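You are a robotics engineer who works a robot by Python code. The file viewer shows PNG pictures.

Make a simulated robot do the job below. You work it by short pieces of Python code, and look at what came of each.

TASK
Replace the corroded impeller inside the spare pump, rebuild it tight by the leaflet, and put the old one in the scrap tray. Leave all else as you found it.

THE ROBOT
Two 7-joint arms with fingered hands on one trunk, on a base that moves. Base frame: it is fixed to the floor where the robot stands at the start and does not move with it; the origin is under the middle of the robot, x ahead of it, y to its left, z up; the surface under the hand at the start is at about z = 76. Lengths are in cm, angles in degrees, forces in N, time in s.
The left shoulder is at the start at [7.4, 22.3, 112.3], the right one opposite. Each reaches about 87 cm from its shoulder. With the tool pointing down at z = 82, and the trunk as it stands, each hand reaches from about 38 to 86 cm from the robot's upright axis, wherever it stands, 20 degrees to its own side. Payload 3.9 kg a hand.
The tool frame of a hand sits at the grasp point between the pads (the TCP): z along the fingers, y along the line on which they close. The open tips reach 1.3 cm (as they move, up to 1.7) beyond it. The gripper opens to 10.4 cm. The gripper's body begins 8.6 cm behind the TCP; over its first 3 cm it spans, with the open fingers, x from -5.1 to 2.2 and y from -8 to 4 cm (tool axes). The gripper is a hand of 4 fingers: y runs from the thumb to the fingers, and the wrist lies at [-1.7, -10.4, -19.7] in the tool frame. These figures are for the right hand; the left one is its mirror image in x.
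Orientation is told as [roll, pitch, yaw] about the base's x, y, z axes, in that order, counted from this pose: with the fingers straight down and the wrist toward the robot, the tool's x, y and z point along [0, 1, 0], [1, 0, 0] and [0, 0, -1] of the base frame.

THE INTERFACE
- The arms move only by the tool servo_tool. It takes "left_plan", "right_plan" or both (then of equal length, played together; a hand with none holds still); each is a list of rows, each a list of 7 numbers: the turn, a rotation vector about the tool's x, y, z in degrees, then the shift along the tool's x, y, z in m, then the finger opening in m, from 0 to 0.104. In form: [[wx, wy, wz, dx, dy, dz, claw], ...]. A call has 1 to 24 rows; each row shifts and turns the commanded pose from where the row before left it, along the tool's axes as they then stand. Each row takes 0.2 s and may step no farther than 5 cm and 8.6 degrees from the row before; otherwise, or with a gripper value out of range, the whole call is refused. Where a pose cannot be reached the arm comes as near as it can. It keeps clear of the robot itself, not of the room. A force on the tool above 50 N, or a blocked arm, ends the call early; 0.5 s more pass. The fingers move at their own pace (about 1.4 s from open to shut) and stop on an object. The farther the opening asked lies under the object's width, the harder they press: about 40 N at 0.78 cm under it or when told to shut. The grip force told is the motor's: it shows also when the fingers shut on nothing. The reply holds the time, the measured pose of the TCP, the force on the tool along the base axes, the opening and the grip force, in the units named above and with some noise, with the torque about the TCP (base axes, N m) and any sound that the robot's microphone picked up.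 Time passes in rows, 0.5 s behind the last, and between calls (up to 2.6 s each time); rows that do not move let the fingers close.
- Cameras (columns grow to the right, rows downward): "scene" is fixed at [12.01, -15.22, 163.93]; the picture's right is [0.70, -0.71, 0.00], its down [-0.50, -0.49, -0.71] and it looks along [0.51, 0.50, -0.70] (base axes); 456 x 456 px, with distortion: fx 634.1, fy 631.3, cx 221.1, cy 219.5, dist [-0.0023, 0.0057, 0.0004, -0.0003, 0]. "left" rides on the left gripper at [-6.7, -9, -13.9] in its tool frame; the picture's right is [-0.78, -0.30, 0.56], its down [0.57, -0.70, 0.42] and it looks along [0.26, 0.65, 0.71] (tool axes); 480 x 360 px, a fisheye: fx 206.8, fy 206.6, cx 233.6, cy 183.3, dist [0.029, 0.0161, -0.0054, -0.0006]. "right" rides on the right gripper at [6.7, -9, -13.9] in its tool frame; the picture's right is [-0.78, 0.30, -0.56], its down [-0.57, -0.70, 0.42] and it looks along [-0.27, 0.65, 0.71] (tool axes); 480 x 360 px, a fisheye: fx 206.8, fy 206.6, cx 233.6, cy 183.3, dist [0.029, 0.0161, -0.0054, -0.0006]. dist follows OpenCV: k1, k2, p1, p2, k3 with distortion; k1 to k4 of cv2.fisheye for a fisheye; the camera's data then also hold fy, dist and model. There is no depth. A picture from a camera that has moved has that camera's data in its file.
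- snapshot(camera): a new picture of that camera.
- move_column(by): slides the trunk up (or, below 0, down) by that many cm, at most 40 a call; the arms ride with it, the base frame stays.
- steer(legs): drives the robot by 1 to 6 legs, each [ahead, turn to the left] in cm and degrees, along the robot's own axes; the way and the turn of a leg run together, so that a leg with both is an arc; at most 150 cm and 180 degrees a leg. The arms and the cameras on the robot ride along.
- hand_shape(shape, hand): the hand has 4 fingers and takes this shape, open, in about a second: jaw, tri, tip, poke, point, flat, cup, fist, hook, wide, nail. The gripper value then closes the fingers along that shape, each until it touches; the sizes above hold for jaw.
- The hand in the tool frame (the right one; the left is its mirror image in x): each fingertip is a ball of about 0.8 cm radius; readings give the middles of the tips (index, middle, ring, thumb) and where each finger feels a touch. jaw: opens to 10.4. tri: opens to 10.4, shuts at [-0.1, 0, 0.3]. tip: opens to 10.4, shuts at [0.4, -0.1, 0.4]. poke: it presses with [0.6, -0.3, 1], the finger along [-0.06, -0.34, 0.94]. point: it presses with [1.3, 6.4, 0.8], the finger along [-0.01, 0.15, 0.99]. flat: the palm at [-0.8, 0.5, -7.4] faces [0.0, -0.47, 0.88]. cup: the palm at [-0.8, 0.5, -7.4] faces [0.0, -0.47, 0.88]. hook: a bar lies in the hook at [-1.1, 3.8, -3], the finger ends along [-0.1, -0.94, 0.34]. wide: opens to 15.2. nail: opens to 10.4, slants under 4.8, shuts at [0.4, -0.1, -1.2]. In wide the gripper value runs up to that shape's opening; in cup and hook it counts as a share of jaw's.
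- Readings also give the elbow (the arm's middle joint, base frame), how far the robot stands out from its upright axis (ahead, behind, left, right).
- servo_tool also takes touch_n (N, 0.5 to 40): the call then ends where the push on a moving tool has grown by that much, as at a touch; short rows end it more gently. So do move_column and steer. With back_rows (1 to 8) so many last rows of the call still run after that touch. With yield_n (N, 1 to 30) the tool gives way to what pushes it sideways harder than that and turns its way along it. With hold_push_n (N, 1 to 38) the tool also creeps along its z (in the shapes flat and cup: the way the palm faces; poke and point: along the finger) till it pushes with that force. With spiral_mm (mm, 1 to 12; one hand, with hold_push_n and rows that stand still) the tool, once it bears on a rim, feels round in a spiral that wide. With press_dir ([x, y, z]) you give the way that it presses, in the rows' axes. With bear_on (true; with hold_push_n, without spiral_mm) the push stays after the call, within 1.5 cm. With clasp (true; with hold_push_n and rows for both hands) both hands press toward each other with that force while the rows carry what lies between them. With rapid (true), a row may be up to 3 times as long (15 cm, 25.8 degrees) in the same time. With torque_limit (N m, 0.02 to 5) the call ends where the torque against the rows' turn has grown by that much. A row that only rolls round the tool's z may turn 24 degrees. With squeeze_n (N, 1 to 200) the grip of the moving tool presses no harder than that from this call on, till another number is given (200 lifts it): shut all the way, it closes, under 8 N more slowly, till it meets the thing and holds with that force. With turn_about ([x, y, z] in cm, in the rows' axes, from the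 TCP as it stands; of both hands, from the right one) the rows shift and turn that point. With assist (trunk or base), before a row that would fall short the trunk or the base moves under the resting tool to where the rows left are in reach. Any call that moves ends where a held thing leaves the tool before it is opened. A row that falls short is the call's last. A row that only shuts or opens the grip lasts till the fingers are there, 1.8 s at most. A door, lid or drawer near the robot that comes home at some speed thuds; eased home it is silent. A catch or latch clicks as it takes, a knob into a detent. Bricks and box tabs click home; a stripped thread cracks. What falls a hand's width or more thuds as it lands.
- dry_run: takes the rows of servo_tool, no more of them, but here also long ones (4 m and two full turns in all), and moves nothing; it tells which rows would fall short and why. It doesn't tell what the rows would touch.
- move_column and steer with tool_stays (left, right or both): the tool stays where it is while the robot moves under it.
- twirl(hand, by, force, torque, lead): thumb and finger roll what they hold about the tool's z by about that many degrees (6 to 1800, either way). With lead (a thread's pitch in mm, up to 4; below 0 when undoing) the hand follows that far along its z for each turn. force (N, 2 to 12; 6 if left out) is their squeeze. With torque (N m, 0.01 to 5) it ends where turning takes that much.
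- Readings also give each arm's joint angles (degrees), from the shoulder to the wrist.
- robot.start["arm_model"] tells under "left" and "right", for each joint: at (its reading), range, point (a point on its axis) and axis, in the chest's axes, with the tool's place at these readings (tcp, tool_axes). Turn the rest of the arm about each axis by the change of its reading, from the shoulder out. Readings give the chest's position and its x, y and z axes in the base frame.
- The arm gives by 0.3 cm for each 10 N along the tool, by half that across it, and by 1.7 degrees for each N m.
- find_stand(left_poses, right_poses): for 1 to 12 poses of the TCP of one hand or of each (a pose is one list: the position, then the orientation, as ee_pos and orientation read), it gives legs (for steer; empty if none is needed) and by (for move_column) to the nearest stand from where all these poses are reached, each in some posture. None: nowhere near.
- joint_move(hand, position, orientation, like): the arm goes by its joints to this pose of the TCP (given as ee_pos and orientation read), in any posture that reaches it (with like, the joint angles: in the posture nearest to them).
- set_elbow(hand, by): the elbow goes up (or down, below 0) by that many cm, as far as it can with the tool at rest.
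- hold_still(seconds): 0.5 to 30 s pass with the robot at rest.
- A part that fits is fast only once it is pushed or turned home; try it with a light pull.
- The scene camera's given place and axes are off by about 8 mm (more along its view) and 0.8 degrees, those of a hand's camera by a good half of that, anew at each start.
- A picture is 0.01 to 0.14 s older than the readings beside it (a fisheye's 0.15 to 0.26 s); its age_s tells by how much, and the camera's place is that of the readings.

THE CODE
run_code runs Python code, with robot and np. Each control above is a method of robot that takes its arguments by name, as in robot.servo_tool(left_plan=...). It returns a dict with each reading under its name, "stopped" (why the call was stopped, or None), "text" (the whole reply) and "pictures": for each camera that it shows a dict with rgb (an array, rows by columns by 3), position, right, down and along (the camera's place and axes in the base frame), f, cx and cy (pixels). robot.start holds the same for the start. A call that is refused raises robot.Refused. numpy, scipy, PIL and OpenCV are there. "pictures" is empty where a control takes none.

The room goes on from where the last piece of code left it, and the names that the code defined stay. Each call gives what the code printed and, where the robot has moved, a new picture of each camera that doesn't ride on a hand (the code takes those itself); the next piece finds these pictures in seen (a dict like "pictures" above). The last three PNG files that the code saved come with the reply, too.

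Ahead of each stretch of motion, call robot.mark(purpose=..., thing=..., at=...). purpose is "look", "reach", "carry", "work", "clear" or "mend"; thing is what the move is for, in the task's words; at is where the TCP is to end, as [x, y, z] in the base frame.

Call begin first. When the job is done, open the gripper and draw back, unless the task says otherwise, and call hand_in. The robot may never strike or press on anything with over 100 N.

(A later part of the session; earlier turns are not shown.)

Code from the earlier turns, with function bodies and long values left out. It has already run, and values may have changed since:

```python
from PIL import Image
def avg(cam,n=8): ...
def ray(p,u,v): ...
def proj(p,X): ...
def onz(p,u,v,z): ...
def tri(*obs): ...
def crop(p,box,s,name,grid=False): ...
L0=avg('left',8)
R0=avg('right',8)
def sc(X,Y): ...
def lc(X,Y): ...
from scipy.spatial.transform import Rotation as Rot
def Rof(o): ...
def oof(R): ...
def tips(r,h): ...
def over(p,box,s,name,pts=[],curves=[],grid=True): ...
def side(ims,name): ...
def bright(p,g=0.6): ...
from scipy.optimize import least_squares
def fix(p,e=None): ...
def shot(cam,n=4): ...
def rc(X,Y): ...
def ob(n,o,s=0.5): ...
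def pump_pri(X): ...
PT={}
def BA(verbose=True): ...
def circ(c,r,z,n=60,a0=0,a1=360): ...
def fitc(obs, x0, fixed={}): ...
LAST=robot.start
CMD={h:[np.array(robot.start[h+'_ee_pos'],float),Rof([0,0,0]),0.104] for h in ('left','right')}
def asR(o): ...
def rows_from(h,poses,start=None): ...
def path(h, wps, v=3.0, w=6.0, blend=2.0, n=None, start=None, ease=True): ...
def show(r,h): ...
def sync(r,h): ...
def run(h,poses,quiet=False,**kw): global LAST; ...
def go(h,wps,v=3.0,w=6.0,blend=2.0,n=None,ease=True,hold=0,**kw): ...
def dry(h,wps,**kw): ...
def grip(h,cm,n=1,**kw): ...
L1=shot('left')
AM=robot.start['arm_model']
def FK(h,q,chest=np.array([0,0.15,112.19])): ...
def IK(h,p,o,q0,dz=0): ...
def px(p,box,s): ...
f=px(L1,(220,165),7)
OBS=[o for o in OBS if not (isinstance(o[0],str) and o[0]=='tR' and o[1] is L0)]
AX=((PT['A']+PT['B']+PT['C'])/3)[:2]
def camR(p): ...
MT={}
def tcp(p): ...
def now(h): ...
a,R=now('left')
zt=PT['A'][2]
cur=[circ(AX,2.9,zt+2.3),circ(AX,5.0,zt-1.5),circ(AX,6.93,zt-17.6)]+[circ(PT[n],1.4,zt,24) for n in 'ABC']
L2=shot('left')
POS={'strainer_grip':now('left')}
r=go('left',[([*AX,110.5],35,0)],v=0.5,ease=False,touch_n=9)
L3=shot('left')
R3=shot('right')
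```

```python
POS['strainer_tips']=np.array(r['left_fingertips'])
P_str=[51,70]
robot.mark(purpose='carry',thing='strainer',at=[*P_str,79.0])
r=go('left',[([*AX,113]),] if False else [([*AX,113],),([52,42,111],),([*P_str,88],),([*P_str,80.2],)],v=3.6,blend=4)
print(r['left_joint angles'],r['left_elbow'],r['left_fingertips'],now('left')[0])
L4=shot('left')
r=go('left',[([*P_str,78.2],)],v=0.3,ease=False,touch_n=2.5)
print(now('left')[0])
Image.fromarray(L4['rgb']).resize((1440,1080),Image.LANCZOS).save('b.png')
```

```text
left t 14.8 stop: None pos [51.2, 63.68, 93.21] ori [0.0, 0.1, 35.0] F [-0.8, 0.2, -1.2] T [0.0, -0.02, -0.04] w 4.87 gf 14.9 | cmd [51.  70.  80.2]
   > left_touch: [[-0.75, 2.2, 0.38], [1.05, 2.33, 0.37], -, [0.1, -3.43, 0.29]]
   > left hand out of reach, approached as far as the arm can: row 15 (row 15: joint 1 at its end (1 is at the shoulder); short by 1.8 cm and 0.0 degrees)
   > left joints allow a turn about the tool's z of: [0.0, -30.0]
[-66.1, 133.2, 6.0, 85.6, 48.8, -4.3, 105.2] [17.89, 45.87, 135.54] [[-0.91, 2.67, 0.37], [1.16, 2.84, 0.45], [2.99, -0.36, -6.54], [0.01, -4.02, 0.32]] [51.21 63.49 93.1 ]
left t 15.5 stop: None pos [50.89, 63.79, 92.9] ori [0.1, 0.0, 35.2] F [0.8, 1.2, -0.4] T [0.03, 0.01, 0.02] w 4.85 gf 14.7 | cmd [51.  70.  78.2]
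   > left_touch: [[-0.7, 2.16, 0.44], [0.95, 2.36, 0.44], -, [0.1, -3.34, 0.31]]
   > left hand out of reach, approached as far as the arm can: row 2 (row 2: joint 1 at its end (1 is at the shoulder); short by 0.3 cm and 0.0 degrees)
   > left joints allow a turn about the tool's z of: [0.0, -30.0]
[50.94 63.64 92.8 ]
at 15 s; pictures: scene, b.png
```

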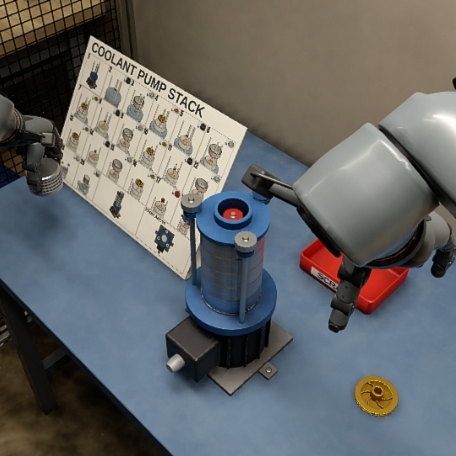

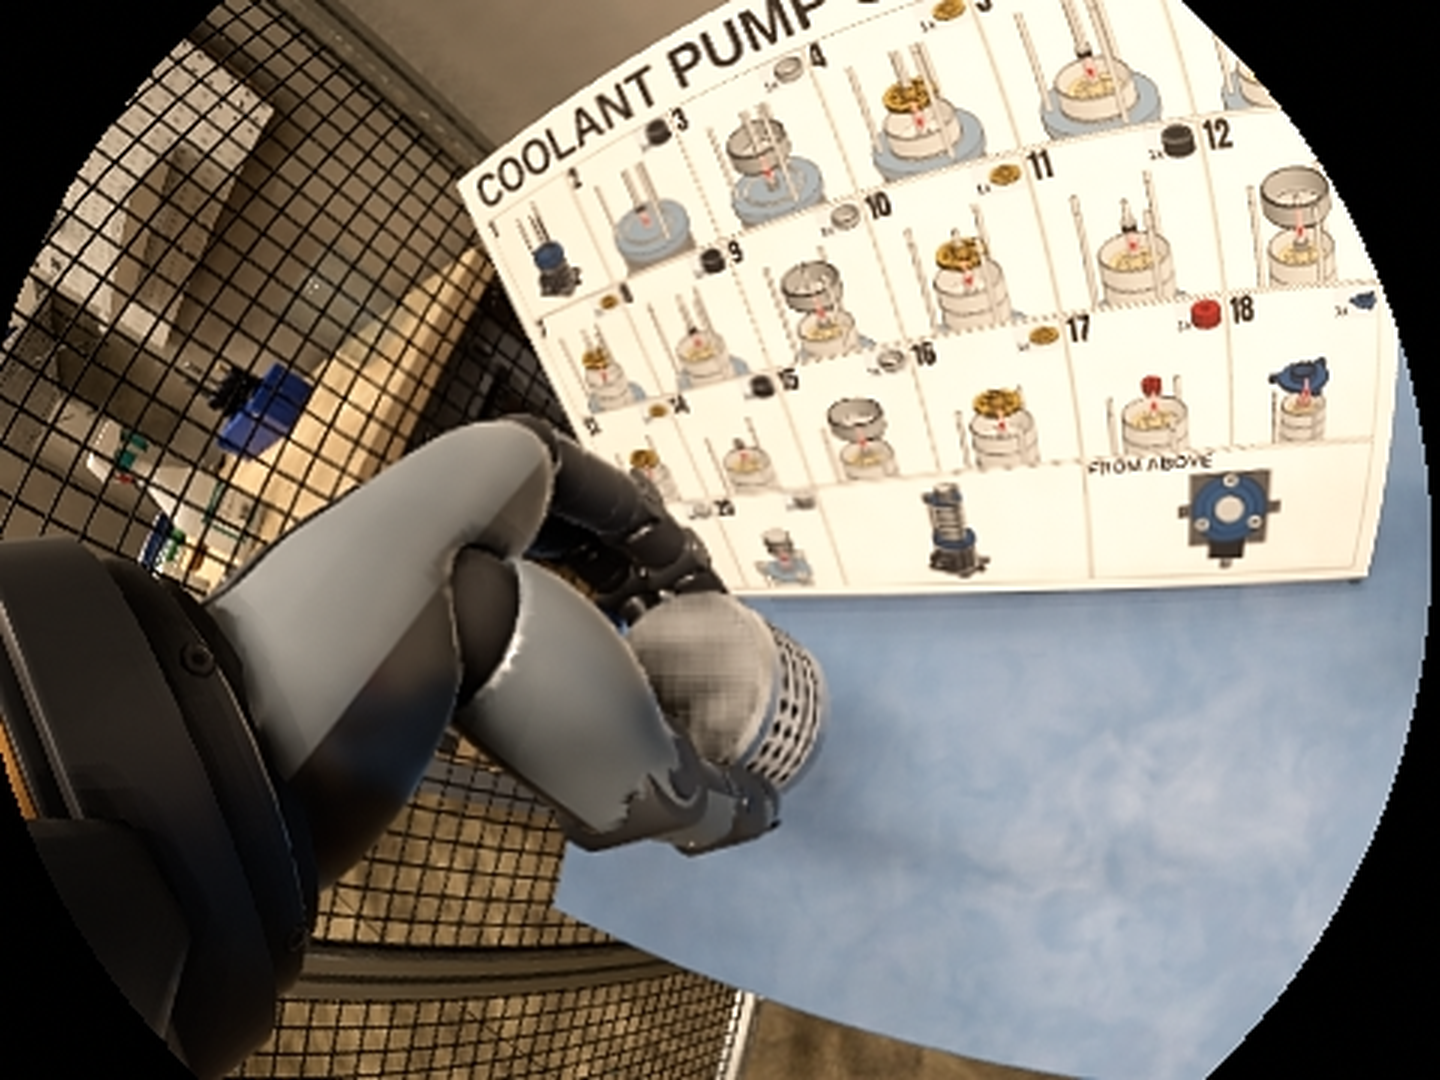

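```python
sync(r,'left')
L5=shot('left',8); S2=shot('scene',6); R5=shot('right',6)
im=Image.fromarray((255*(L5['rgb']/255.)**1.8).astype(np.uint8)).crop((225,20,475,205)); im.resize((1500,1110),Image.LANCZOS).save('a.png')
side([over(fix(S2),(175,175,285,265),7,None),over(fix(R5),(20,80,115,160),7,None)],'b.png')
def IKs(h,p,Rg,q0,elz,dz):
    rng=np.array(AM[h]['range'])
    def res(q):
        a,Ra,pts=FK(h,q,np.array([0,0.15,112.19+dz]))
        return np.concatenate([(a-p)*3,np.degrees(Rot.from_matrix(Ra@Rg.T).as_rotvec()),[pts[3][2]-elz],(q-q0)*1e-3])
    s=least_squares(res,q0); return s.x,np.linalg.norm(s.fun[:7])
q=np.array(r['left_joint angles']); a,R=now('left')
for ez in range(134,100,-3):
    q,e=IKs('left',a,R,q,ez,12); print(ez,np.round(q),round(e,2),FK('left',q,np.array([0,.15,124.19]))[2][3])
```

```text
134 [-73. 127.  20.  87.  60. -12.  87.] 0.0 [ 16.06  47.55 134.  ]
131 [-111.  120.   69.   85.   62.  -22.   72.] 0.0 [ 13.15  49.23 131.  ]
128 [-160.  122.  126.   85.   57.  -30.   63.] 0.0 [ 11.21  49.91 128.  ]
125 [-178.  128.  152.   86.   54.  -36.   56.] 0.0 [  9.84  49.98 125.  ]
122 [-184.  135.  164.   86.   51.  -41.   50.] 0.0 [  8.94  49.59 122.  ]
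119 [-186.  142.  172.   86.   48.  -46.   45.] 0.0 [  8.47  48.8  119.  ]
116 [-185.  149.  179.   85.   44.  -51.   39.] 0.0 [  8.42  47.62 116.  ]
113 [-183.  156.  185.   85.   39.  -56.   33.] 0.0 [  8.88  45.99 113.  ]
110 [-180.  164.  192.   83.   34.  -61.   26.] 0.0 [ 10.02  43.75 110.  ]
107 [-174.  175.  200.   81.   25.  -66.   16.] 0.0 [ 12.36  40.41 107.  ]
104 [-161.  190.  217.   78.    8.  -71.   -0.] 0.85 [ 17.97  34.31 104.81]
101 [-161.  190.  218.   79.    8.  -70.   -0.] 3.7 [ 17.73  34.01 104.52]
at 15 s; pictures: a.png, b.png
```

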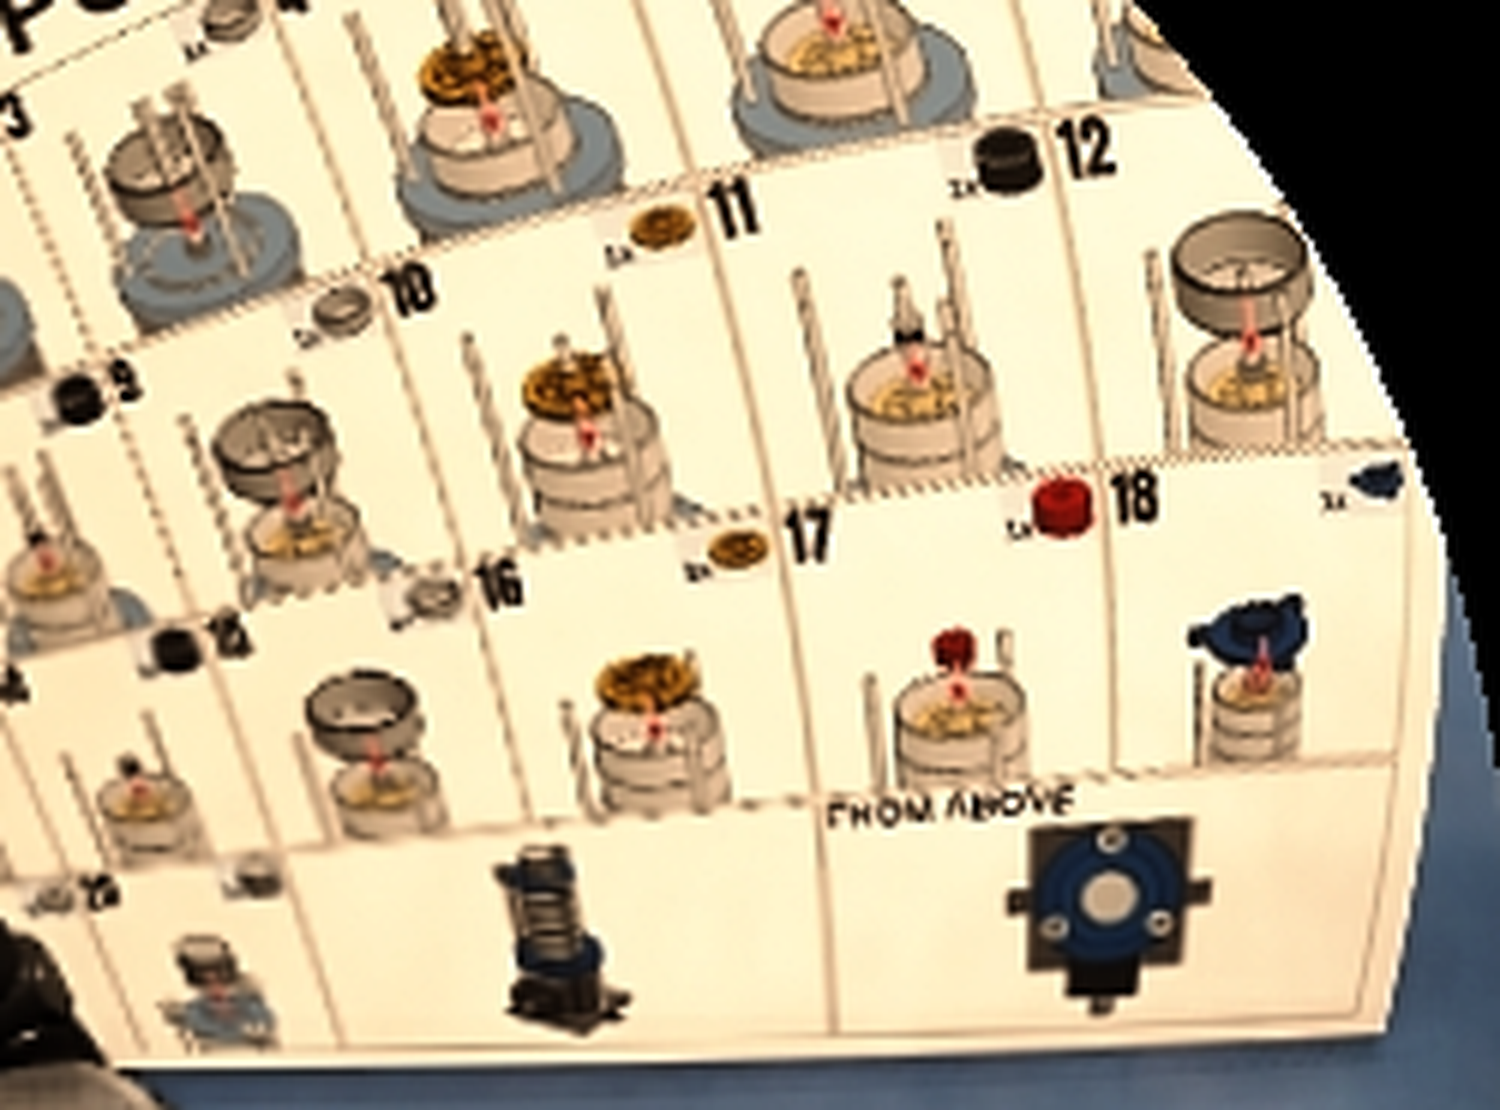

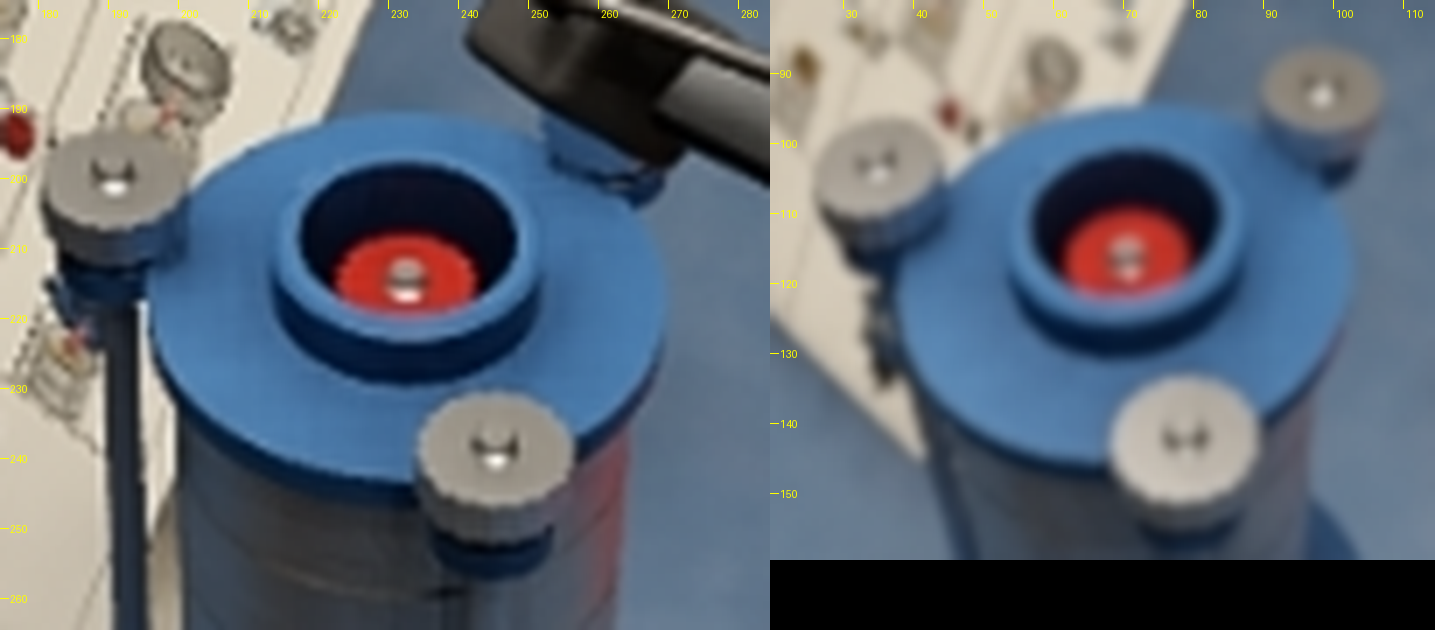

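```python
qc=np.array(r['left_joint angles']); ch=np.array([0,.15,124.19])
for tgt in ([51,68,86],[48,68,86]):
  q=np.array([5,50,-5,70,45,-35,25.])
  for ez in (104,107,110,114,118):
    q,e=IKs('left',np.array(tgt,float),Rof([0,0,35]),q,ez,12)
    tr=[FK('left',qc+(q-qc)*t,ch) for t in np.linspace(0,1,9)]
    X=np.array([t[0] for t in tr]); tilt=[np.degrees(np.arccos(-t[1][2,2])) for t in tr]
    print(tgt,ez,np.round(q),round(e,2),'min',X.min(0),'max',X.max(0),'tilt',round(max(tilt)),'mid',X[4])
```

```text
[51, 68, 86] 104 [  8.  42.  19.  72.  28. -59.  13.] 0.0 min [43.55 63.83 86.  ] max [ 51.54  82.82 106.32] tilt 23 mid [ 44.98  82.38 105.3 ]
[51, 68, 86] 107 [  3.  52.   8.  73.  38. -54.  23.] 0.0 min [43.86 63.83 86.  ] max [ 51.    81.15 103.75] tilt 19 mid [ 44.88  80.97 102.57]
[51, 68, 86] 110 [  1.  61.  -2.  74.  44. -48.  30.] 0.0 min [44.06 63.83 86.  ] max [ 51.    80.08 102.28] tilt 16 mid [ 44.86  80.01 101.06]
[51, 68, 86] 114 [  1.  71. -14.  75.  51. -41.  39.] 0.0 min [44.23 63.83 86.  ] max [ 51.    79.07 101.03] tilt 14 mid [44.84 79.07 99.79]
[51, 68, 86] 118 [  5.  80. -30.  76.  56. -34.  47.] 0.0 min [44.17 63.83 86.  ] max [ 51.    78.48 100.27] tilt 12 mid [44.62 78.48 98.98]
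[48, 68, 86] 104 [  0.  44.  20.  78.  32. -59.  15.] 0.0 min [43.07 63.83 86.  ] max [ 50.99  80.63 104.01] tilt 20 mid [ 44.69  80.29 103.11]
[48, 68, 86] 107 [ -4.  53.  11.  79.  39. -54.  24.] 0.0 min [43.35 63.83 86.  ] max [ 50.9   79.27 102.04] tilt 17 mid [ 44.6   79.09 101.03]
[48, 68, 86] 110 [ -7.  61.   3.  80.  44. -48.  30.] 0.0 min [43.55 63.83 86.  ] max [ 50.9   78.29 100.79] tilt 14 mid [44.62 78.19 99.74]
[48, 68, 86] 114 [ -8.  70.  -7.  81.  49. -41.  39.] 0.0 min [43.8  63.83 86.  ] max [50.9  77.28 99.66] tilt 12 mid [44.71 77.22 98.62]
[48, 68, 86] 118 [ -6.  80. -19.  81.  54. -34.  47.] 0.0 min [43.94 63.83 86.  ] max [50.9  76.53 98.93] tilt 10 mid [44.74 76.49 97.9 ]
at 15 s; pictures: none, as the robot has not moved
```

```python
for uv in [(110,322),(200,317),(245,327)]: print([onz(fix(L5),*uv,z) for z in (0,15)])
for uv in [(215,343),(255,331)]: print([onz(fix(L0),*uv,z) for z in (0,15)])
print(onz(fix(L5),185,302,76.1),onz(fix(L5),380,358,76.1),onz(fix(L5),455,192.5,76.1),onz(fix(L5),250,199,76.1))
```

```text
[array([-47.22, 263.29,   0.  ]), array([-33.92, 233.85,  15.  ])]
[array([  9.51, 143.69,   0.  ]), array([ 14.86, 131.  ,  15.  ])]
[array([ 14.27, 110.33,   0.  ]), array([ 18.95, 102.31,  15.  ])]
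[array([ 35.91, 148.79,   0.  ]), array([ 35.67, 136.15,  15.  ])]
[array([ 35.57, 112.56,   0.  ]), array([ 35.37, 104.  ,  15.  ])]
[38.22 84.01 76.1 ] [37.74 49.18 76.1 ] [59.79 39.04 76.1 ] [60.55 73.58 76.1 ]
at 15 s; pictures: none, as the robot has not moved
```

```python
def run(h,poses,quiet=False,check=True,**kw):
    global LAST
    rows=rows_from(h,poses)
    for i in range(0,len(rows),24):
        if check and np.abs(np.array(rows[i:i+24])[:,:6]).max()>1e-6:
            d=robot.dry_run(**{h+'_plan':rows[i:i+24]})
            if 'every row is in reach' not in d['text']: raise RuntimeError(d['text'])
        r=robot.servo_tool(**{h+'_plan':rows[i:i+24]},**kw); LAST=r
        j=min(i+24,len(rows))-1
        CMD[h]=[poses[j][0].copy(),poses[j][1].copy(),poses[j][2]]
        bad='out of reach' in r['text']
        if bad and not r['stopped']: r['stopped']='out of reach'
        if r['stopped'] or 'hold_push_n' in kw or 'yield_n' in kw:
            sync(r,h)
            if r['stopped']: break
    if not quiet: show(r,h)
    return r
def show(r,h):
    print(h,'t',r.get('time'),'stop:',r['stopped'],'pos',r[h+'_ee_pos'],'ori',r[h+'_orientation'],'F',r[h+'_wrist_force'],'T',r[h+'_wrist_torque'],'w',r[h+'_grip_width'],'gf',r[h+'_gripper_force'],'| cmd',CMD[h][0],'| settled',now(h)[0],'| q',np.round(r[h+'_joint angles']).astype(int))
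    std=('time','left_','right_','trunk travel','robot x','stands out','chest ','left joints allow','right joints allow')
    for l in r['text'].split('\n'):
        if l.strip() and (not l.startswith(std) or (l.startswith(h) and ('touch' in l or 'mean' in l))): print('   >',l)
P_str=[50,70]
robot.mark(purpose='mend',thing='strainer (arm posture on the way to the bench)',at=[*P_str,85])
r=robot.joint_move(hand='left',position=[*P_str,85],orientation=[0,0,35],like=[2,60,0,75,44,-48,30])
CMD['left']=[np.array([*P_str,85.]),Rof([0,0,35]),0]; show(r,'left'); print(r['left_fingertips'],r['chest position'])
robot.mark(purpose='carry',thing='strainer',at=[*P_str,79.0])
r=go('left',[([*P_str,80.0],)],v=2.2)
r=go('left',[([*P_str,78.2],)],v=0.25,ease=False,touch_n=2.5)
L6=shot('left')
Image.fromarray(L6['rgb']).resize((1440,1080),Image.LANCZOS).save('b.png')
```

```text
Traceback (most recent call last):
  File "code17", line 26, in <module>
    r=robot.joint_move(hand='left',position=[*P_str,85],orientation=[0,0,35],like=[2,60,0,75,44,-48,30])
Refused: it found no way there; nothing moved
at 15 s; pictures: scene
```

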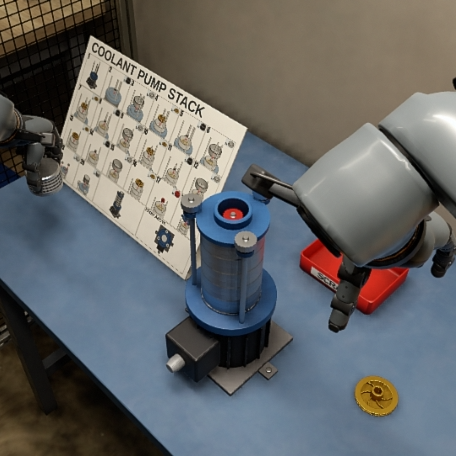

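```python
for wp in [([50,70,85],35),([50,64,80],35),([50,64,80],0),([50,64,95],0),([50,64,95],-30),([56,60,95],0),([50,70,100],35)]:
    print(wp,end=' '); print(robot.dry_run(left_plan=rows_from('left',path('left',[wp])))['text'].split('\n')[0])
print(robot.find_stand(left_poses=[[50,70,79,0,0,35],[56.7,24.6,108,0,0,35]])['text'])
```

```text
([50, 70, 85], 35) left hand would fall short: row 1, 2, 3, 4, 5 (row 1: joint 1 at its end (1 is at the shoulder); short by 1.3 cm and 0.0 degrees; another posture of the arm reaches the last pose; with assist the robot looks for a place from which the rows are in reach)
([50, 64, 80], 35) left hand would fall short: row 1, 2, 3, 4, 5, 6 (row 1: joint 1 at its end (1 is at the shoulder); short by 1.3 cm and 0.0 degrees; another posture of the arm reaches the last pose; with assist the robot looks for a place from which the rows are in reach)
([50, 64, 80], 0) left hand would fall short: row 1, 2, 3, 4, 5, 6, 7, 8 (row 1: joint 1 at its end (1 is at the shoulder); short by 0.9 cm and 2.0 degrees; another posture of the arm reaches the last pose; with assist the robot looks for a place from which the rows are in reach)
([50, 64, 95], 0) every row is in reach
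([50, 64, 95], -30) left hand would fall short: row 5, 6, 7, 8, 9, 10, 11, 12 (row 5: joint 1 at its end (1 is at the shoulder); short by 0.1 cm and 6.0 degrees; another posture of the arm reaches the last pose; with assist the robot looks for a place from which the rows are in reach)
([56, 60, 95], 0) left hand would fall short: row 2, 5, 6, 7 (row 2: joint 1 at its end (1 is at the shoulder); short by 1.0 cm and 5.0 degrees; another posture of the arm reaches the last pose; with assist the robot looks for a place from which the rows are in reach)
([50, 70, 100], 35) every row is in reach
legs: [[0.0, 45.0], [10.61, 0.0], [0.0, -45.0]]
by: -10.0
at 15 s; pictures: scene
```

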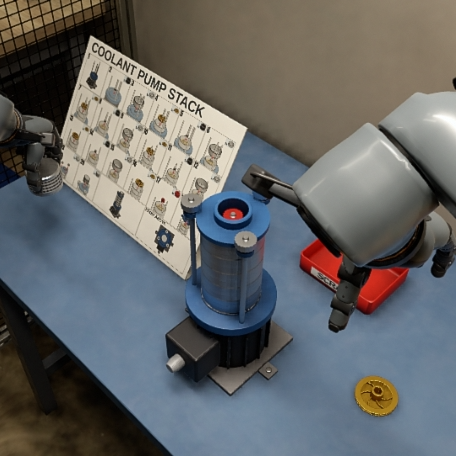

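```python
robot.mark(purpose='mend',thing='strainer (arm posture on the way to the bench)',at=[48,68,87])
done=False
for tgt,ez in [([48,68,86],114),([48,68,87],118),([48,68,88],122),([48,68,92],118),([48,68,92],124),([48,70,97],124)]:
    q,e=IKs('left',np.array(tgt,float),Rof([0,0,35]),np.array([-6,80,-19,81,54,-34,47.]),ez,12)
    X=np.array([FK('left',qc+(q-qc)*t,ch)[0] for t in np.linspace(0,1,9)])
    print(tgt,ez,np.round(q),round(e,2),X.min(0),X.max(0))
    if e>0.1 or q[1]>100: continue
    try:
        r=robot.joint_move(hand='left',position=tgt,orientation=[0,0,35],like=[float(x) for x in q]); done=True
        CMD['left']=[np.array(tgt,float),Rof([0,0,35]),0]; show(r,'left'); print(r['left_fingertips'],r['chest position'],r['left_elbow'])
        break
    except robot.Refused as ex: print('  refused',ex)
```

```text
[48, 68, 86] 114 [ -8.  70.  -7.  81.  49. -41.  39.] 0.0 [43.8  63.83 86.  ] [50.9  77.28 99.66]
  refused it found no way there; nothing moved
[48, 68, 87] 118 [ -8.  80. -15.  82.  54. -36.  46.] 0.0 [44.3  63.83 87.  ] [50.9  76.17 99.04]
  refused it found no way there; nothing moved
[48, 68, 88] 122 [ -4.  89. -26.  84.  58. -30.  53.] 0.0 [44.63 63.83 88.  ] [50.9  75.32 98.74]
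  refused it found no way there; nothing moved
[48, 68, 92] 118 [-13.  78.  -1.  87.  56. -45.  40.] 0.0 [45.68 63.83 92.  ] [50.9 74.7 99.8]
  refused it found no way there; nothing moved
[48, 68, 92] 124 [-11.  92. -16.  88.  63. -34.  50.] 0.0 [46.05 63.83 92.  ] [50.9  73.62 98.93]
  refused it found no way there; nothing moved
[48, 70, 97] 124 [-16.  91.  -1.  86.  69. -41.  39.] 0.0 [47.02 63.83 92.93] [ 50.94  74.23 101.27]
  refused it found no way there; nothing moved
at 15 s; pictures: scene
```

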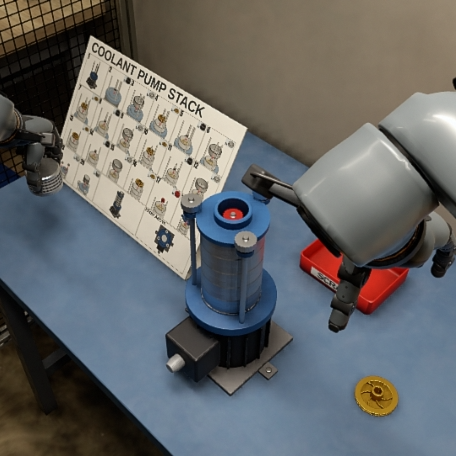

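```python
r=go('left',[([48,67,97],)],v=2.5)
qc=np.array(r['left_joint angles'])
for tgt,ez in [([48,68,86],112),([48,68,87],118),([48,68,92],118),([48,68,97],120)]:
    q,e=IKs('left',np.array(tgt,float),Rof([0,0,35]),np.array([-6,80,-19,81,54,-34,47.]),ez,12)
    X=np.array([FK('left',qc+(q-qc)*t,ch)[0] for t in np.linspace(0,1,9)])
    print(tgt,ez,np.round(q),round(e,2),X.min(0),X.max(0))
    if e>0.1 or q[1]>100: continue
    try:
        r=robot.joint_move(hand='left',position=tgt,orientation=[0,0,35],like=[float(x) for x in q]); done=True
        CMD['left']=[np.array(tgt,float),Rof([0,0,35]),0]; show(r,'left'); print(r['left_fingertips'],r['chest position'],r['left_elbow'])
        break
    except robot.Refused as ex: print('  refused',ex)
```

```text
left t 16.7 stop: None pos [47.95, 67.01, 97.03] ori [0.1, 0.0, 35.2] F [0.0, -0.1, -1.0] T [0.0, 0.01, -0.02] w 4.85 gf 15.0 | cmd [48. 67. 97.] | settled [47.93 67.05 96.83] | q [-49 135 -15  89  53   3 102]
   > left_touch: [[-0.69, 2.18, 0.42], [1.03, 2.37, 0.45], -, [0.12, -3.33, 0.34]]
[48, 68, 86] 112 [ -8.  66.  -1.  80.  47. -45.  35.] 0.0 [46.07 67.19 86.  ] [48.   74.74 98.68]
  refused it found no way there; nothing moved
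[48, 68, 87] 118 [ -8.  80. -15.  82.  54. -36.  46.] 0.0 [45.42 67.19 87.  ] [48.   74.26 98.52]
  refused it found no way there; nothing moved
[48, 68, 92] 118 [-13.  78.  -1.  87.  56. -45.  40.] 0.0 [47.1  67.19 92.  ] [48.05 72.5  98.56]
  refused it found no way there; nothing moved
[48, 68, 97] 120 [-17.  81.   7.  90.  60. -50.  39.] 0.0 [47.96 67.19 97.  ] [48.76 71.12 99.4 ]
  refused it found no way there; nothing moved
at 17 s; pictures: scene
```

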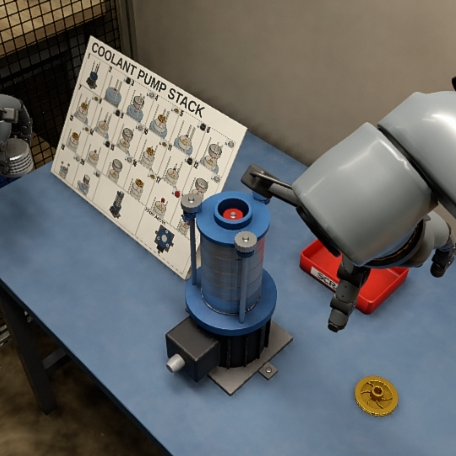

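```python
def okpath(h,wps,**kw):
    rows=rows_from(h,path(h,wps,**kw))
    if len(rows)>24: return None
    return 'every row is in reach' in robot.dry_run(**{h+'_plan':rows})['text']
import time
t0=time.time()
for x in (48,45,42,39):
    for y in (60,68,74):
        s=''
        for yaw in (35,10,-15):
            s+=str(int(okpath('left',[([x,y,95],yaw),([x+2,y,86],yaw),([x+3,y,79],yaw)],v=3)))
        print(x,y,s,end=' | ')
    print()
print(time.time()-t0)
q=np.array(r['left_joint angles'])
for tgt in ([48,67,97],[46,67,96],[45,67,95],[44,67,95]):
    q=np.array(r['left_joint angles']); print(tgt)
    for ez in range(138,116,-2):
        q,e=IKs('left',np.array(tgt,float),Rof([0,0,35]),q,ez,12); print('   ',ez,np.round(q[:3]),end='')
    print()
```

```text
48 60 000 | 48 68 000 | 48 74 000 | 
45 60 111 | 45 68 000 | 45 74 000 | 
42 60 111 | 42 68 110 | 42 74 000 | 
39 60 101 | 39 68 111 | 39 74 100 | 
11.172838687896729
[48, 67, 97]
    138 [-49. 133. -15.]    136 [-51. 125.  -7.]    134 [-61. 118.  13.]    132 [-122.  114.   83.]    130 [-183.  118.  154.]    128 [-192.  123.  170.]    126 [-194.  128.  179.]    124 [-194.  132.  185.]    122 [-193.  137.  190.]    120 [-192.  142.  195.]    118 [-190.  146.  199.]
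[46, 67, 96]
    138 [-42. 128. -19.]    136 [-32. 120. -17.]    134 [  0. 114. -42.]    132 [ 122.  115. -159.]    130 [ 138.  120. -171.]    128 [ 144.  124. -172.]    126 [ 148.  129. -172.]    124 [ 151.  133. -171.]    122 [ 154.  138. -170.]    120 [ 157.  142. -168.]    118 [ 160.  146. -166.]
[45, 67, 95]
    138 [-40. 126. -21.]    136 [-31. 120. -21.]    134 [  9. 114. -54.]    132 [ 115.  115. -155.]    130 [ 133.  120. -168.]    128 [ 140.  125. -170.]    126 [ 144.  129. -170.]    124 [ 148.  134. -170.]    122 [ 151.  138. -169.]    120 [ 154.  142. -167.]    118 [ 157.  147. -166.]
[44, 67, 95]
    138 [-33. 125. -27.]    136 [-18. 119. -34.]    134 [ 43. 115. -87.]    132 [ 107.  117. -147.]    130 [ 126.  122. -161.]    128 [ 134.  126. -165.]    126 [ 140.  130. -166.]    124 [ 144.  135. -166.]    122 [ 147.  139. -165.]    120 [ 151.  143. -164.]    118 [ 154.  147. -163.]
at 17 s; pictures: scene
```

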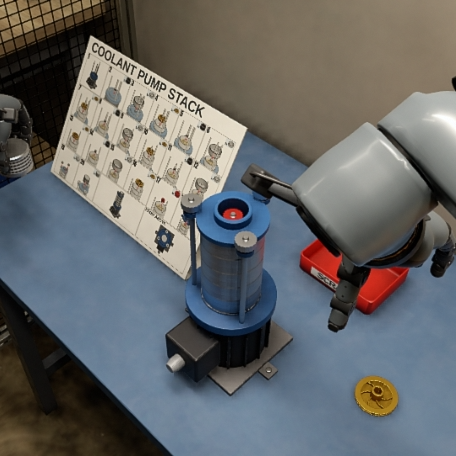

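```python
P_str=[45,68]
robot.mark(purpose='carry',thing='strainer',at=[*P_str,79.0])
r=go('left',[([42,68,95],),([44,68,86],),([*P_str,80.0],)],v=3)
print(r['left_elbow'],r['chest position'])
if not r['stopped']:
    r=go('left',[([*P_str,78.2],)],v=0.25,ease=False,touch_n=2.5)
L6=shot('left')
Image.fromarray(L6['rgb']).resize((960,720),Image.LANCZOS).save('b.png')
```

```text
left t 19.4 stop: None pos [45.44, 68.07, 80.0] ori [0.0, 0.5, 35.1] F [0.0, 0.5, 0.3] T [0.0, -0.01, 0.01] w 4.81 gf 14.8 | cmd [45. 68. 80.] | settled [45.34 68.11 79.89] | q [ -5  77 -29  76  49 -25  53]
   > left_touch: [[-0.68, 2.17, 0.43], [0.98, 2.25, 0.42], -, [0.09, -3.33, 0.29]]
[7.85, 50.38, 116.59] [-0.0, 0.05, 124.45]
left t 21.5 stop: stopped in row 8 (left hand): the force on the tool changed by as much as was asked; the commanded pose now lies on the row's line, as far along as the tool got pos [45.18, 67.88, 78.78] ori [0.0, 0.4, 35.1] F [-0.8, -0.2, 0.4] T [0.02, 0.0, 0.03] w 4.82 gf 14.9 | cmd [45.18 67.88 78.78] | settled [45.22 67.87 78.68] | q [ -4  75 -29  75  47 -25  53]
   > left_touch: [[-0.7, 2.19, 0.36], [0.99, 2.28, 0.27], -, [0.1, -3.42, 0.31]]
   > stopped in row 8 (left hand): the force on the tool changed by as much as was asked; the commanded pose now lies on the row's line, as far along as the tool got
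at 21 s; pictures: scene, b.png
```

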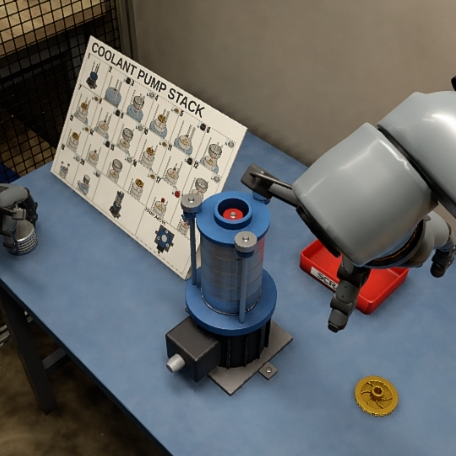

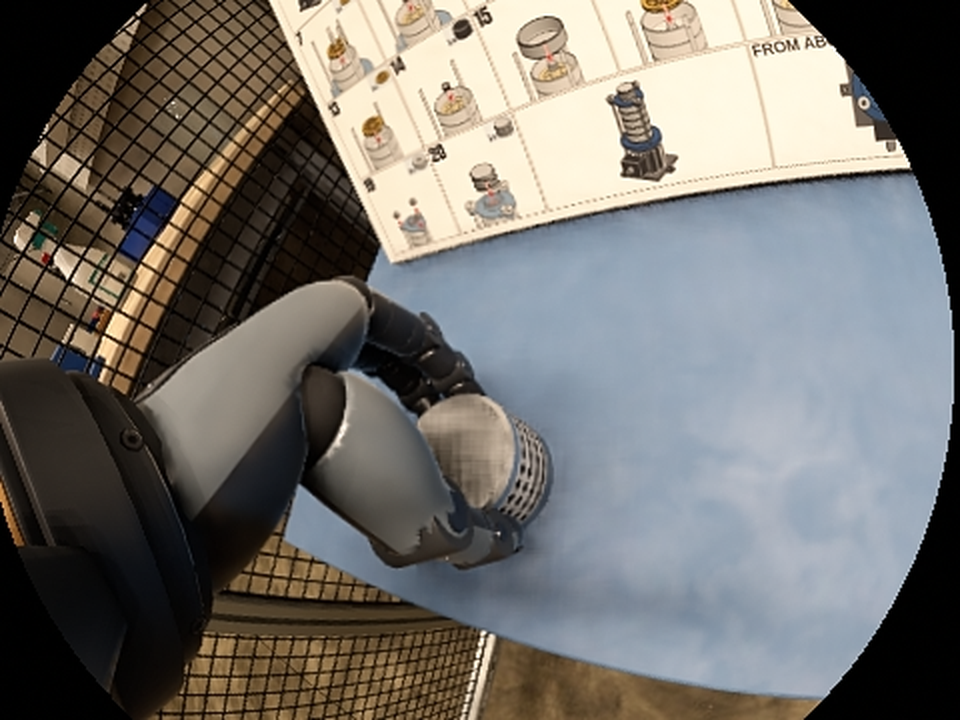

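```python
POS['strainer_table']=now('left'); POS['strainer_table_tips']=np.array(r['left_fingertips']); POS['L6']=L6
def simq(h,q,poses,dz=12):
    ch=np.array([0,.15,112.19+dz]); q=np.array(q,float); out=[]
    for p,R,g in poses:
        for it in range(12):
            a,Ra,_=FK(h,q,ch); J=np.zeros((6,7))
            for i in range(7):
                q2=q.copy(); q2[i]+=.01; a2,R2,_=FK(h,q2,ch)
                J[:,i]=np.concatenate([(a2-a),Rot.from_matrix(R2@Ra.T).as_rotvec()*30])/.01
            e=np.concatenate([p-a,Rot.from_matrix(R@Ra.T).as_rotvec()*30])
            q+=np.linalg.pinv(J)@e*(0.25 if it<8 else 1)
        out.append(q.copy())
    return np.array(out)
st=[np.array(robot.start['left_ee_pos']),Rof([0,0,0]),.104]
print('check',np.round(simq('left',robot.start['left_joint angles'],path('left',[([55.8,26.1,115],33),([56.8,24.8,112],35)],start=st),0)[[2,4,6,-1]]))
for yaw in (0,-15):
    qq=simq('left',r['left_joint angles'],path('left',[([45,66,88],),([50,40,110],yaw),([53.9,29.6,110],yaw)]))
    print(yaw,np.round(qq[[5,10,15,-1]]),FK('left',qq[-1],ch)[2][3])
robot.mark(purpose='clear',thing='strainer',at=[45,66,88])
p=CMD['left'][0]
r=grip('left',7.4,quiet=True)
r=go('left',[([p[0],p[1],84],),([45.5,64,89],25)],v=3)
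r=robot.hand_shape(shape='tip',hand='left'); CMD['left'][2]=0.104; print(r['left_fingertips'],r['left_grip_width'])
```

```text
check [[ 16.  93.  25. 123.  87. -97.  46.]
 [ 11. 128.  14. 121. 103. -70.  61.]
 [ -7. 145.  26. 115. 109. -64.  74.]
 [-16. 156.  30. 111. 110. -60.  85.]]
0 [[-44. 105.   4. 102.  53. -23.  69.]
 [-52.  95.  35. 119.  65. -43.  45.]
 [-46. 102.  45. 126.  77. -51.  42.]
 [-47. 120.  44. 126.  74. -46.  60.]] [ 13.03  47.53 137.02]
-15 [[-47. 106.   6. 101.  55. -20.  65.]
 [-54.  95.  38. 117.  75. -40.  29.]
 [-46. 103.  46. 122.  92. -48.  18.]
 [-47. 119.  45. 123.  87. -40.  35.]] [ 12.58  47.84 136.65]
left t 24.7 stop: None pos [45.51, 64.05, 89.01] ori [0.4, 0.0, 25.2] F [0.9, -0.2, -0.1] T [-0.01, -0.02, 0.0] w 7.38 gf 0.1 | cmd [45.5 64.  89. ] | settled [45.52 64.06 88.92] | q [-21  98 -19  95  58 -20  54]
[[-1.21, 5.78, 0.32], [1.04, -0.34, -4.41], [3.03, -0.73, -5.38], [-0.02, -5.97, 0.13]] 9.98
at 26 s; pictures: scene
```

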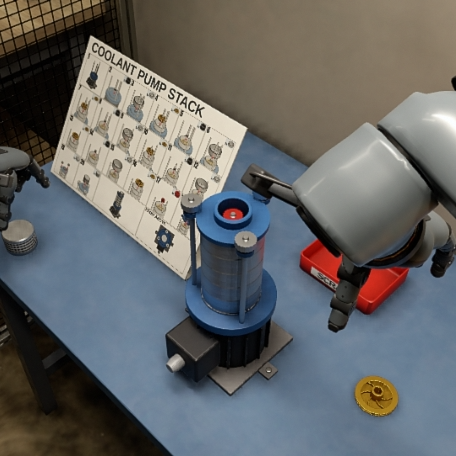

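```python
print(r['left_elbow'],r['left_joint angles'])
a,R=now('left'); q=np.array(r['left_joint angles'])
for ez in range(122,100,-2):
    q,e=IKs('left',a,R,q,ez,12)
    if ez in (112,108,104,102):
        print(ez,np.round(q),round(e,2))
        for yaw in (0,-30):
            ps=path('left',[([50,42,110],yaw),([53.9,29.6,110],yaw),([53.9,29.6,106],yaw),([53.9,29.6,110],yaw),([47,42,108],yaw),([47,46,77],yaw),([47,42,108],yaw),([62.4,24.5,110],-60)],v=5,w=12)
            qq=simq('left',q,ps)
            print('    ',yaw,'min',np.round(qq.min(0)),'max',np.round(qq.max(0)),'end',np.round(qq[-1]))
```

```text
[7.0, 51.43, 126.76] [-20.7, 97.6, -18.9, 94.6, 57.6, -20.3, 54.3]
112 [-19.  63.  11.  94.  50. -49.  24.] 0.0
     0 min [-25.  56. -25.  94.  39. -79. -26.] max [ 49.  88.  27. 131.  93. -38.  52.] end [ 49.  61. -25.  94.  93. -79. -26.]
     -30 min [-23.  59. -26.  94.  54. -79. -36.] max [ 49.  87.  28. 123.  99. -45.  21.] end [ 49.  62. -26.  94.  93. -79. -26.]
108 [-15.  54.  17.  94.  45. -57.  17.] 0.0
     0 min [-19.  47. -18.  94.  39. -85. -26.] max [ 46.  71.  24. 131.  87. -45.  45.] end [ 46.  55. -18.  94.  87. -85. -26.]
     -30 min [-17.  50. -20.  94.  49. -84. -38.] max [ 46.  73.  27. 123.  90. -53.  14.] end [ 46.  57. -20.  94.  88. -84. -26.]
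104 [ -9.  44.  23.  93.  39. -64.   9.] 0.0
     0 min [-15.  35. -10.  94.  36. -95. -27.] max [ 44.  54.  24. 131.  79. -52.  36.] end [ 44.  47. -10.  94.  79. -92. -27.]
     -30 min [-11.  39. -12.  94.  42. -91. -42.] max [ 44.  59.  27. 123.  81. -62.   6.] end [ 44.  49. -12.  94.  81. -91. -27.]
102 [ -5.  38.  28.  93.  34. -68.   3.] 0.0
     0 min [ -13.   27.   -5.   93.   34. -101.  -28.] max [ 43.  45.  28. 130.  73. -57.  30.] end [ 43.  41.  -5.  93.  73. -97. -28.]
     -30 min [ -8.  33.  -7.  93.  37. -98. -45.] max [ 43.  51.  28. 123.  75. -67.   2.] end [ 43.  43.  -7.  93.  75. -96. -28.]
at 26 s; pictures: none, as the robot has not moved
```

```python
NA,NB,NC=PT['A'].copy(),PT['B'].copy(),PT['C'].copy()
def tcp_for(c,yaw,off):  # TCP xy so that tool point off=(x,y) lies over c
    R=asR(yaw); return np.array(c[:2])-(R@np.array([off[0],off[1],0]))[:2]
robot.mark(purpose='reach',thing='thumb nut (near left)',at=[*map(float,NA[:2]),106.7])
r=robot.set_elbow(hand='left',by=-19); show(r,'left'); print(r['left_elbow'])
t=tcp_for(NA,0,(-0.45,0))
r=go('left',[([49,46,109],0,5),([*(t+[-.5,2]),111],0,3.8),([*t,109.0],0,3.8)],v=3.6,blend=3)
print(r['left_fingertips'],r['left_elbow'])
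L7=shot('left'); S7=shot('scene')
cur=[circ(AX,2.55,106.4),circ(AX,5.0,105.15)]+[circ(PT[n],1.4,zt,24) for n in 'ABC']
side([over(fix(L7),(190,160,350,310),5,None,pts=tips(r,'left'),curves=cur),over(fix(S7),(150,140,280,270),6,None,pts=tips(r,'left'),curves=cur)],'a.png')
```

```text
left t 27.3 stop: None pos [45.44, 64.1, 89.02] ori [0.2, -0.1, 25.0] F [0.7, 0.6, -1.1] T [0.02, -0.02, -0.01] w 9.97 gf 0.0 | cmd [45.5 64.  89. ] | settled [45.37 63.95 88.97] | q [-15  54  17  94  46 -56  16]
[3.24, 46.2, 108.07]
left t 30.5 stop: None pos [53.88, 30.14, 108.92] ori [0.2, 0.1, 0.2] F [0.8, -0.2, 0.0] T [-0.03, 0.03, 0.0] w 3.75 gf 0.1 | cmd [ 53.92  30.08 109.  ] | settled [ 53.84  30.15 108.84] | q [ 17  71  -9 129  55 -81  45]
[[-0.9, 2.54, 0.35], [1.09, -0.41, -4.61], [3.04, -0.84, -5.38], [-0.01, -2.79, 0.29]] [15.6, 49.12, 116.45]
at 30 s; pictures: scene, a.png
```

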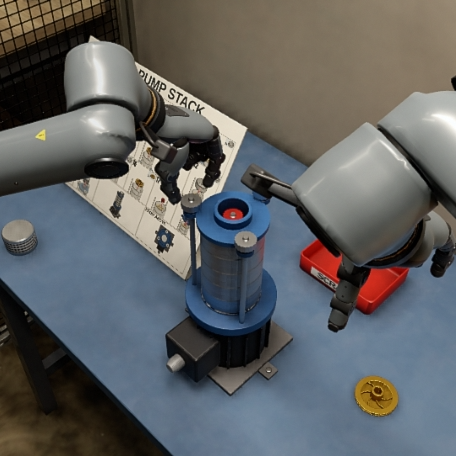

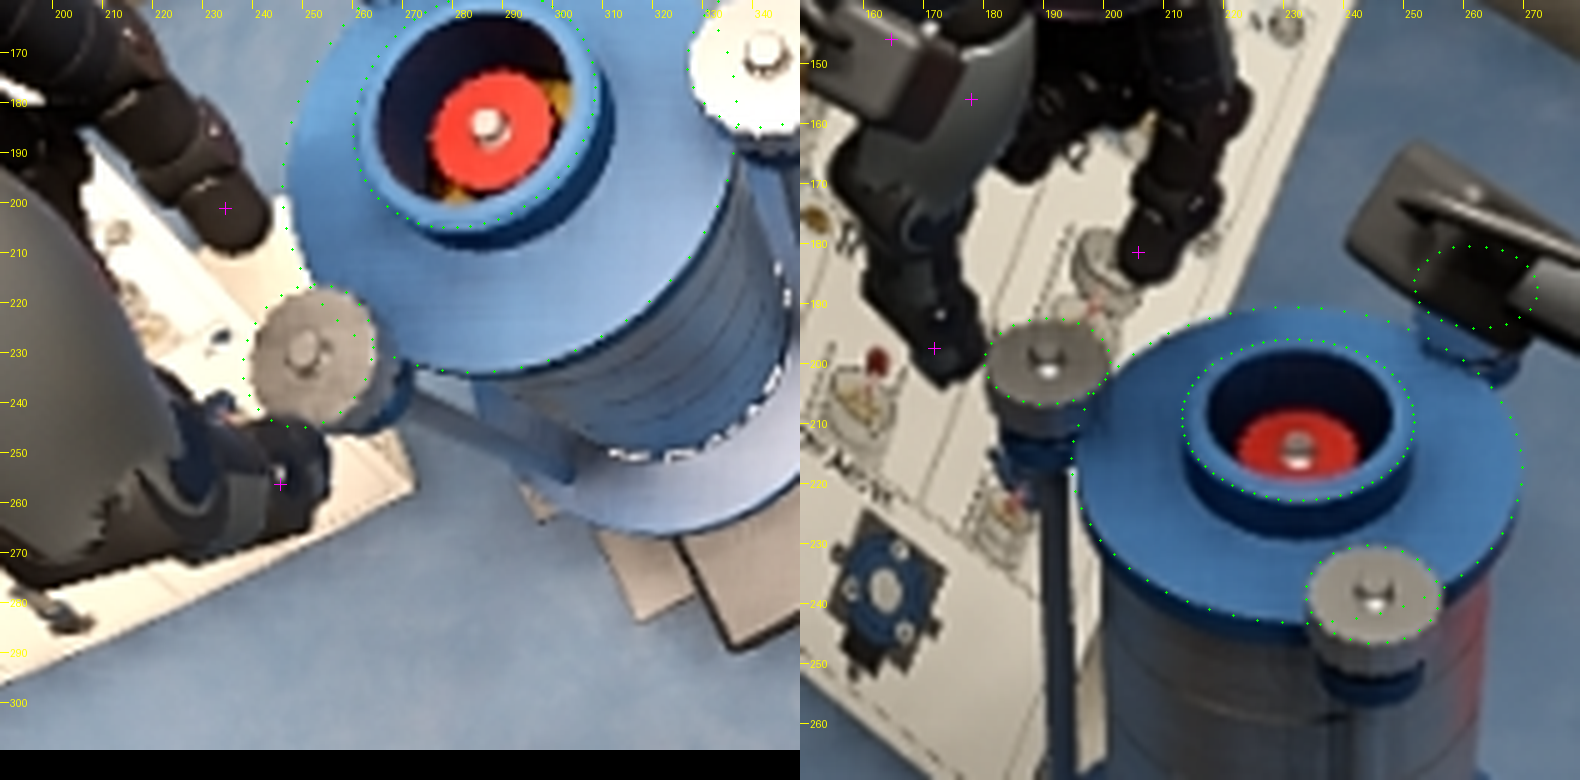

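```python
def tw(h,**kw):
    global LAST
    r=robot.twirl(hand=h,**kw); LAST=r; sync(r,h); CMD[h][2]=min(0.104,max(0,r[h+'_grip_width']/100)); show(r,h); print('   tips',r[h+'_fingertips'][0],r[h+'_fingertips'][3]); return r
r=go('left',[([54.05,30.0,106.7],)],v=0.8,touch_n=3)
L8=shot('left'); S8=shot('scene')
robot.mark(purpose='work',thing='thumb nut (near left)',at=[54.0,30.0,107.5])
r=tw('left',by=-360,lead=-1.5,force=8)
print(r['text'])
L9=shot('left'); S9=shot('scene')
side([over(fix(L8),(200,185,280,275),5,None,curves=cur),over(fix(L9),(200,185,280,275),5,None,curves=cur),over(fix(S8),(165,175,225,235),6,None),over(fix(S9),(165,175,225,235),6,None)],'a.png')
```

```text
left t 31.9 stop: None pos [54.09, 29.99, 106.47] ori [0.1, 0.1, 0.2] F [0.2, -0.1, -1.1] T [-0.02, 0.01, -0.03] w 3.77 gf 0.1 | cmd [ 54.05  30.   106.7 ] | settled [ 53.97  30.06 106.54] | q [ 15  70 -11 129  52 -79  45]
left t 68.4 stop: None pos [53.82, 29.36, 107.0] ori [-0.1, -0.7, 0.8] F [-0.9, 0.7, 0.5] T [-0.01, 0.01, 0.0] w 2.93 gf 0.1 | cmd [ 53.82  29.36 107.  ] | settled [ 53.75  29.45 106.94] | q [ 66 103 -74 134  61 -51  64]
   > left_mean force: [-0.03, -0.22, -0.3]
   > fingers rolled: -360.0
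   > strokes: 4
   tips [-0.85, 2.03, 0.3] [0.05, -2.39, 0.24]
time: 68.4
left_ee_pos: [53.82, 29.36, 107.0]
left_orientation: [-0.1, -0.7, 0.8]
left_wrist_force: [-0.9, 0.7, 0.5]
left_mean force: [-0.03, -0.22, -0.3]
left_wrist_torque: [-0.01, 0.01, 0.0]
left_grip_width: 2.93
left_gripper_force: 0.1
left_shape: tip
left_fingertips: [[-0.85, 2.03, 0.3], [1.09, -0.32, -4.6], [2.99, -0.73, -5.41], [0.05, -2.39, 0.24]]
left_joint angles: [66.1, 102.6, -73.7, 133.6, 60.6, -50.9, 63.8]
left_elbow: [13.78, 49.99, 132.79]
right_ee_pos: [50.61, 0.37, 116.8]
right_orientation: [0.0, -0.1, 0.0]
right_wrist_force: [0.4, -0.8, 0.4]
right_mean force: [0.03, -0.22, -0.2]
right_wrist_torque: [0.0, -0.02, 0.02]
right_grip_width: 10.33
right_gripper_force: 0.1
right_shape: jaw
right_fingertips: [[1.27, 5.79, 0.24], [-1.08, 5.94, 0.33], [-3.57, 6.0, -0.04], [0.03, -5.94, 0.09]]
right_joint angles: [90.5, 51.8, -60.1, 107.0, -111.3, 91.6, -107.7]
right_elbow: [34.1, -34.96, 132.08]
trunk travel left (down, up): [-69.6, 24.4]
robot x, y, heading: [-0.13, -0.41, -0.1]
stands out: [58.6, 23.5, 57.4, 41.3]
chest position: [0.03, -0.14, 124.36]
chest axes: [[1.0, 0.0, -0.0001], [0.0, 1.0, -0.0001], [0.0001, 0.0001, 1.0]]
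fingers rolled: -360.0
strokes: 4
at 68 s; pictures: scene, a.png
```

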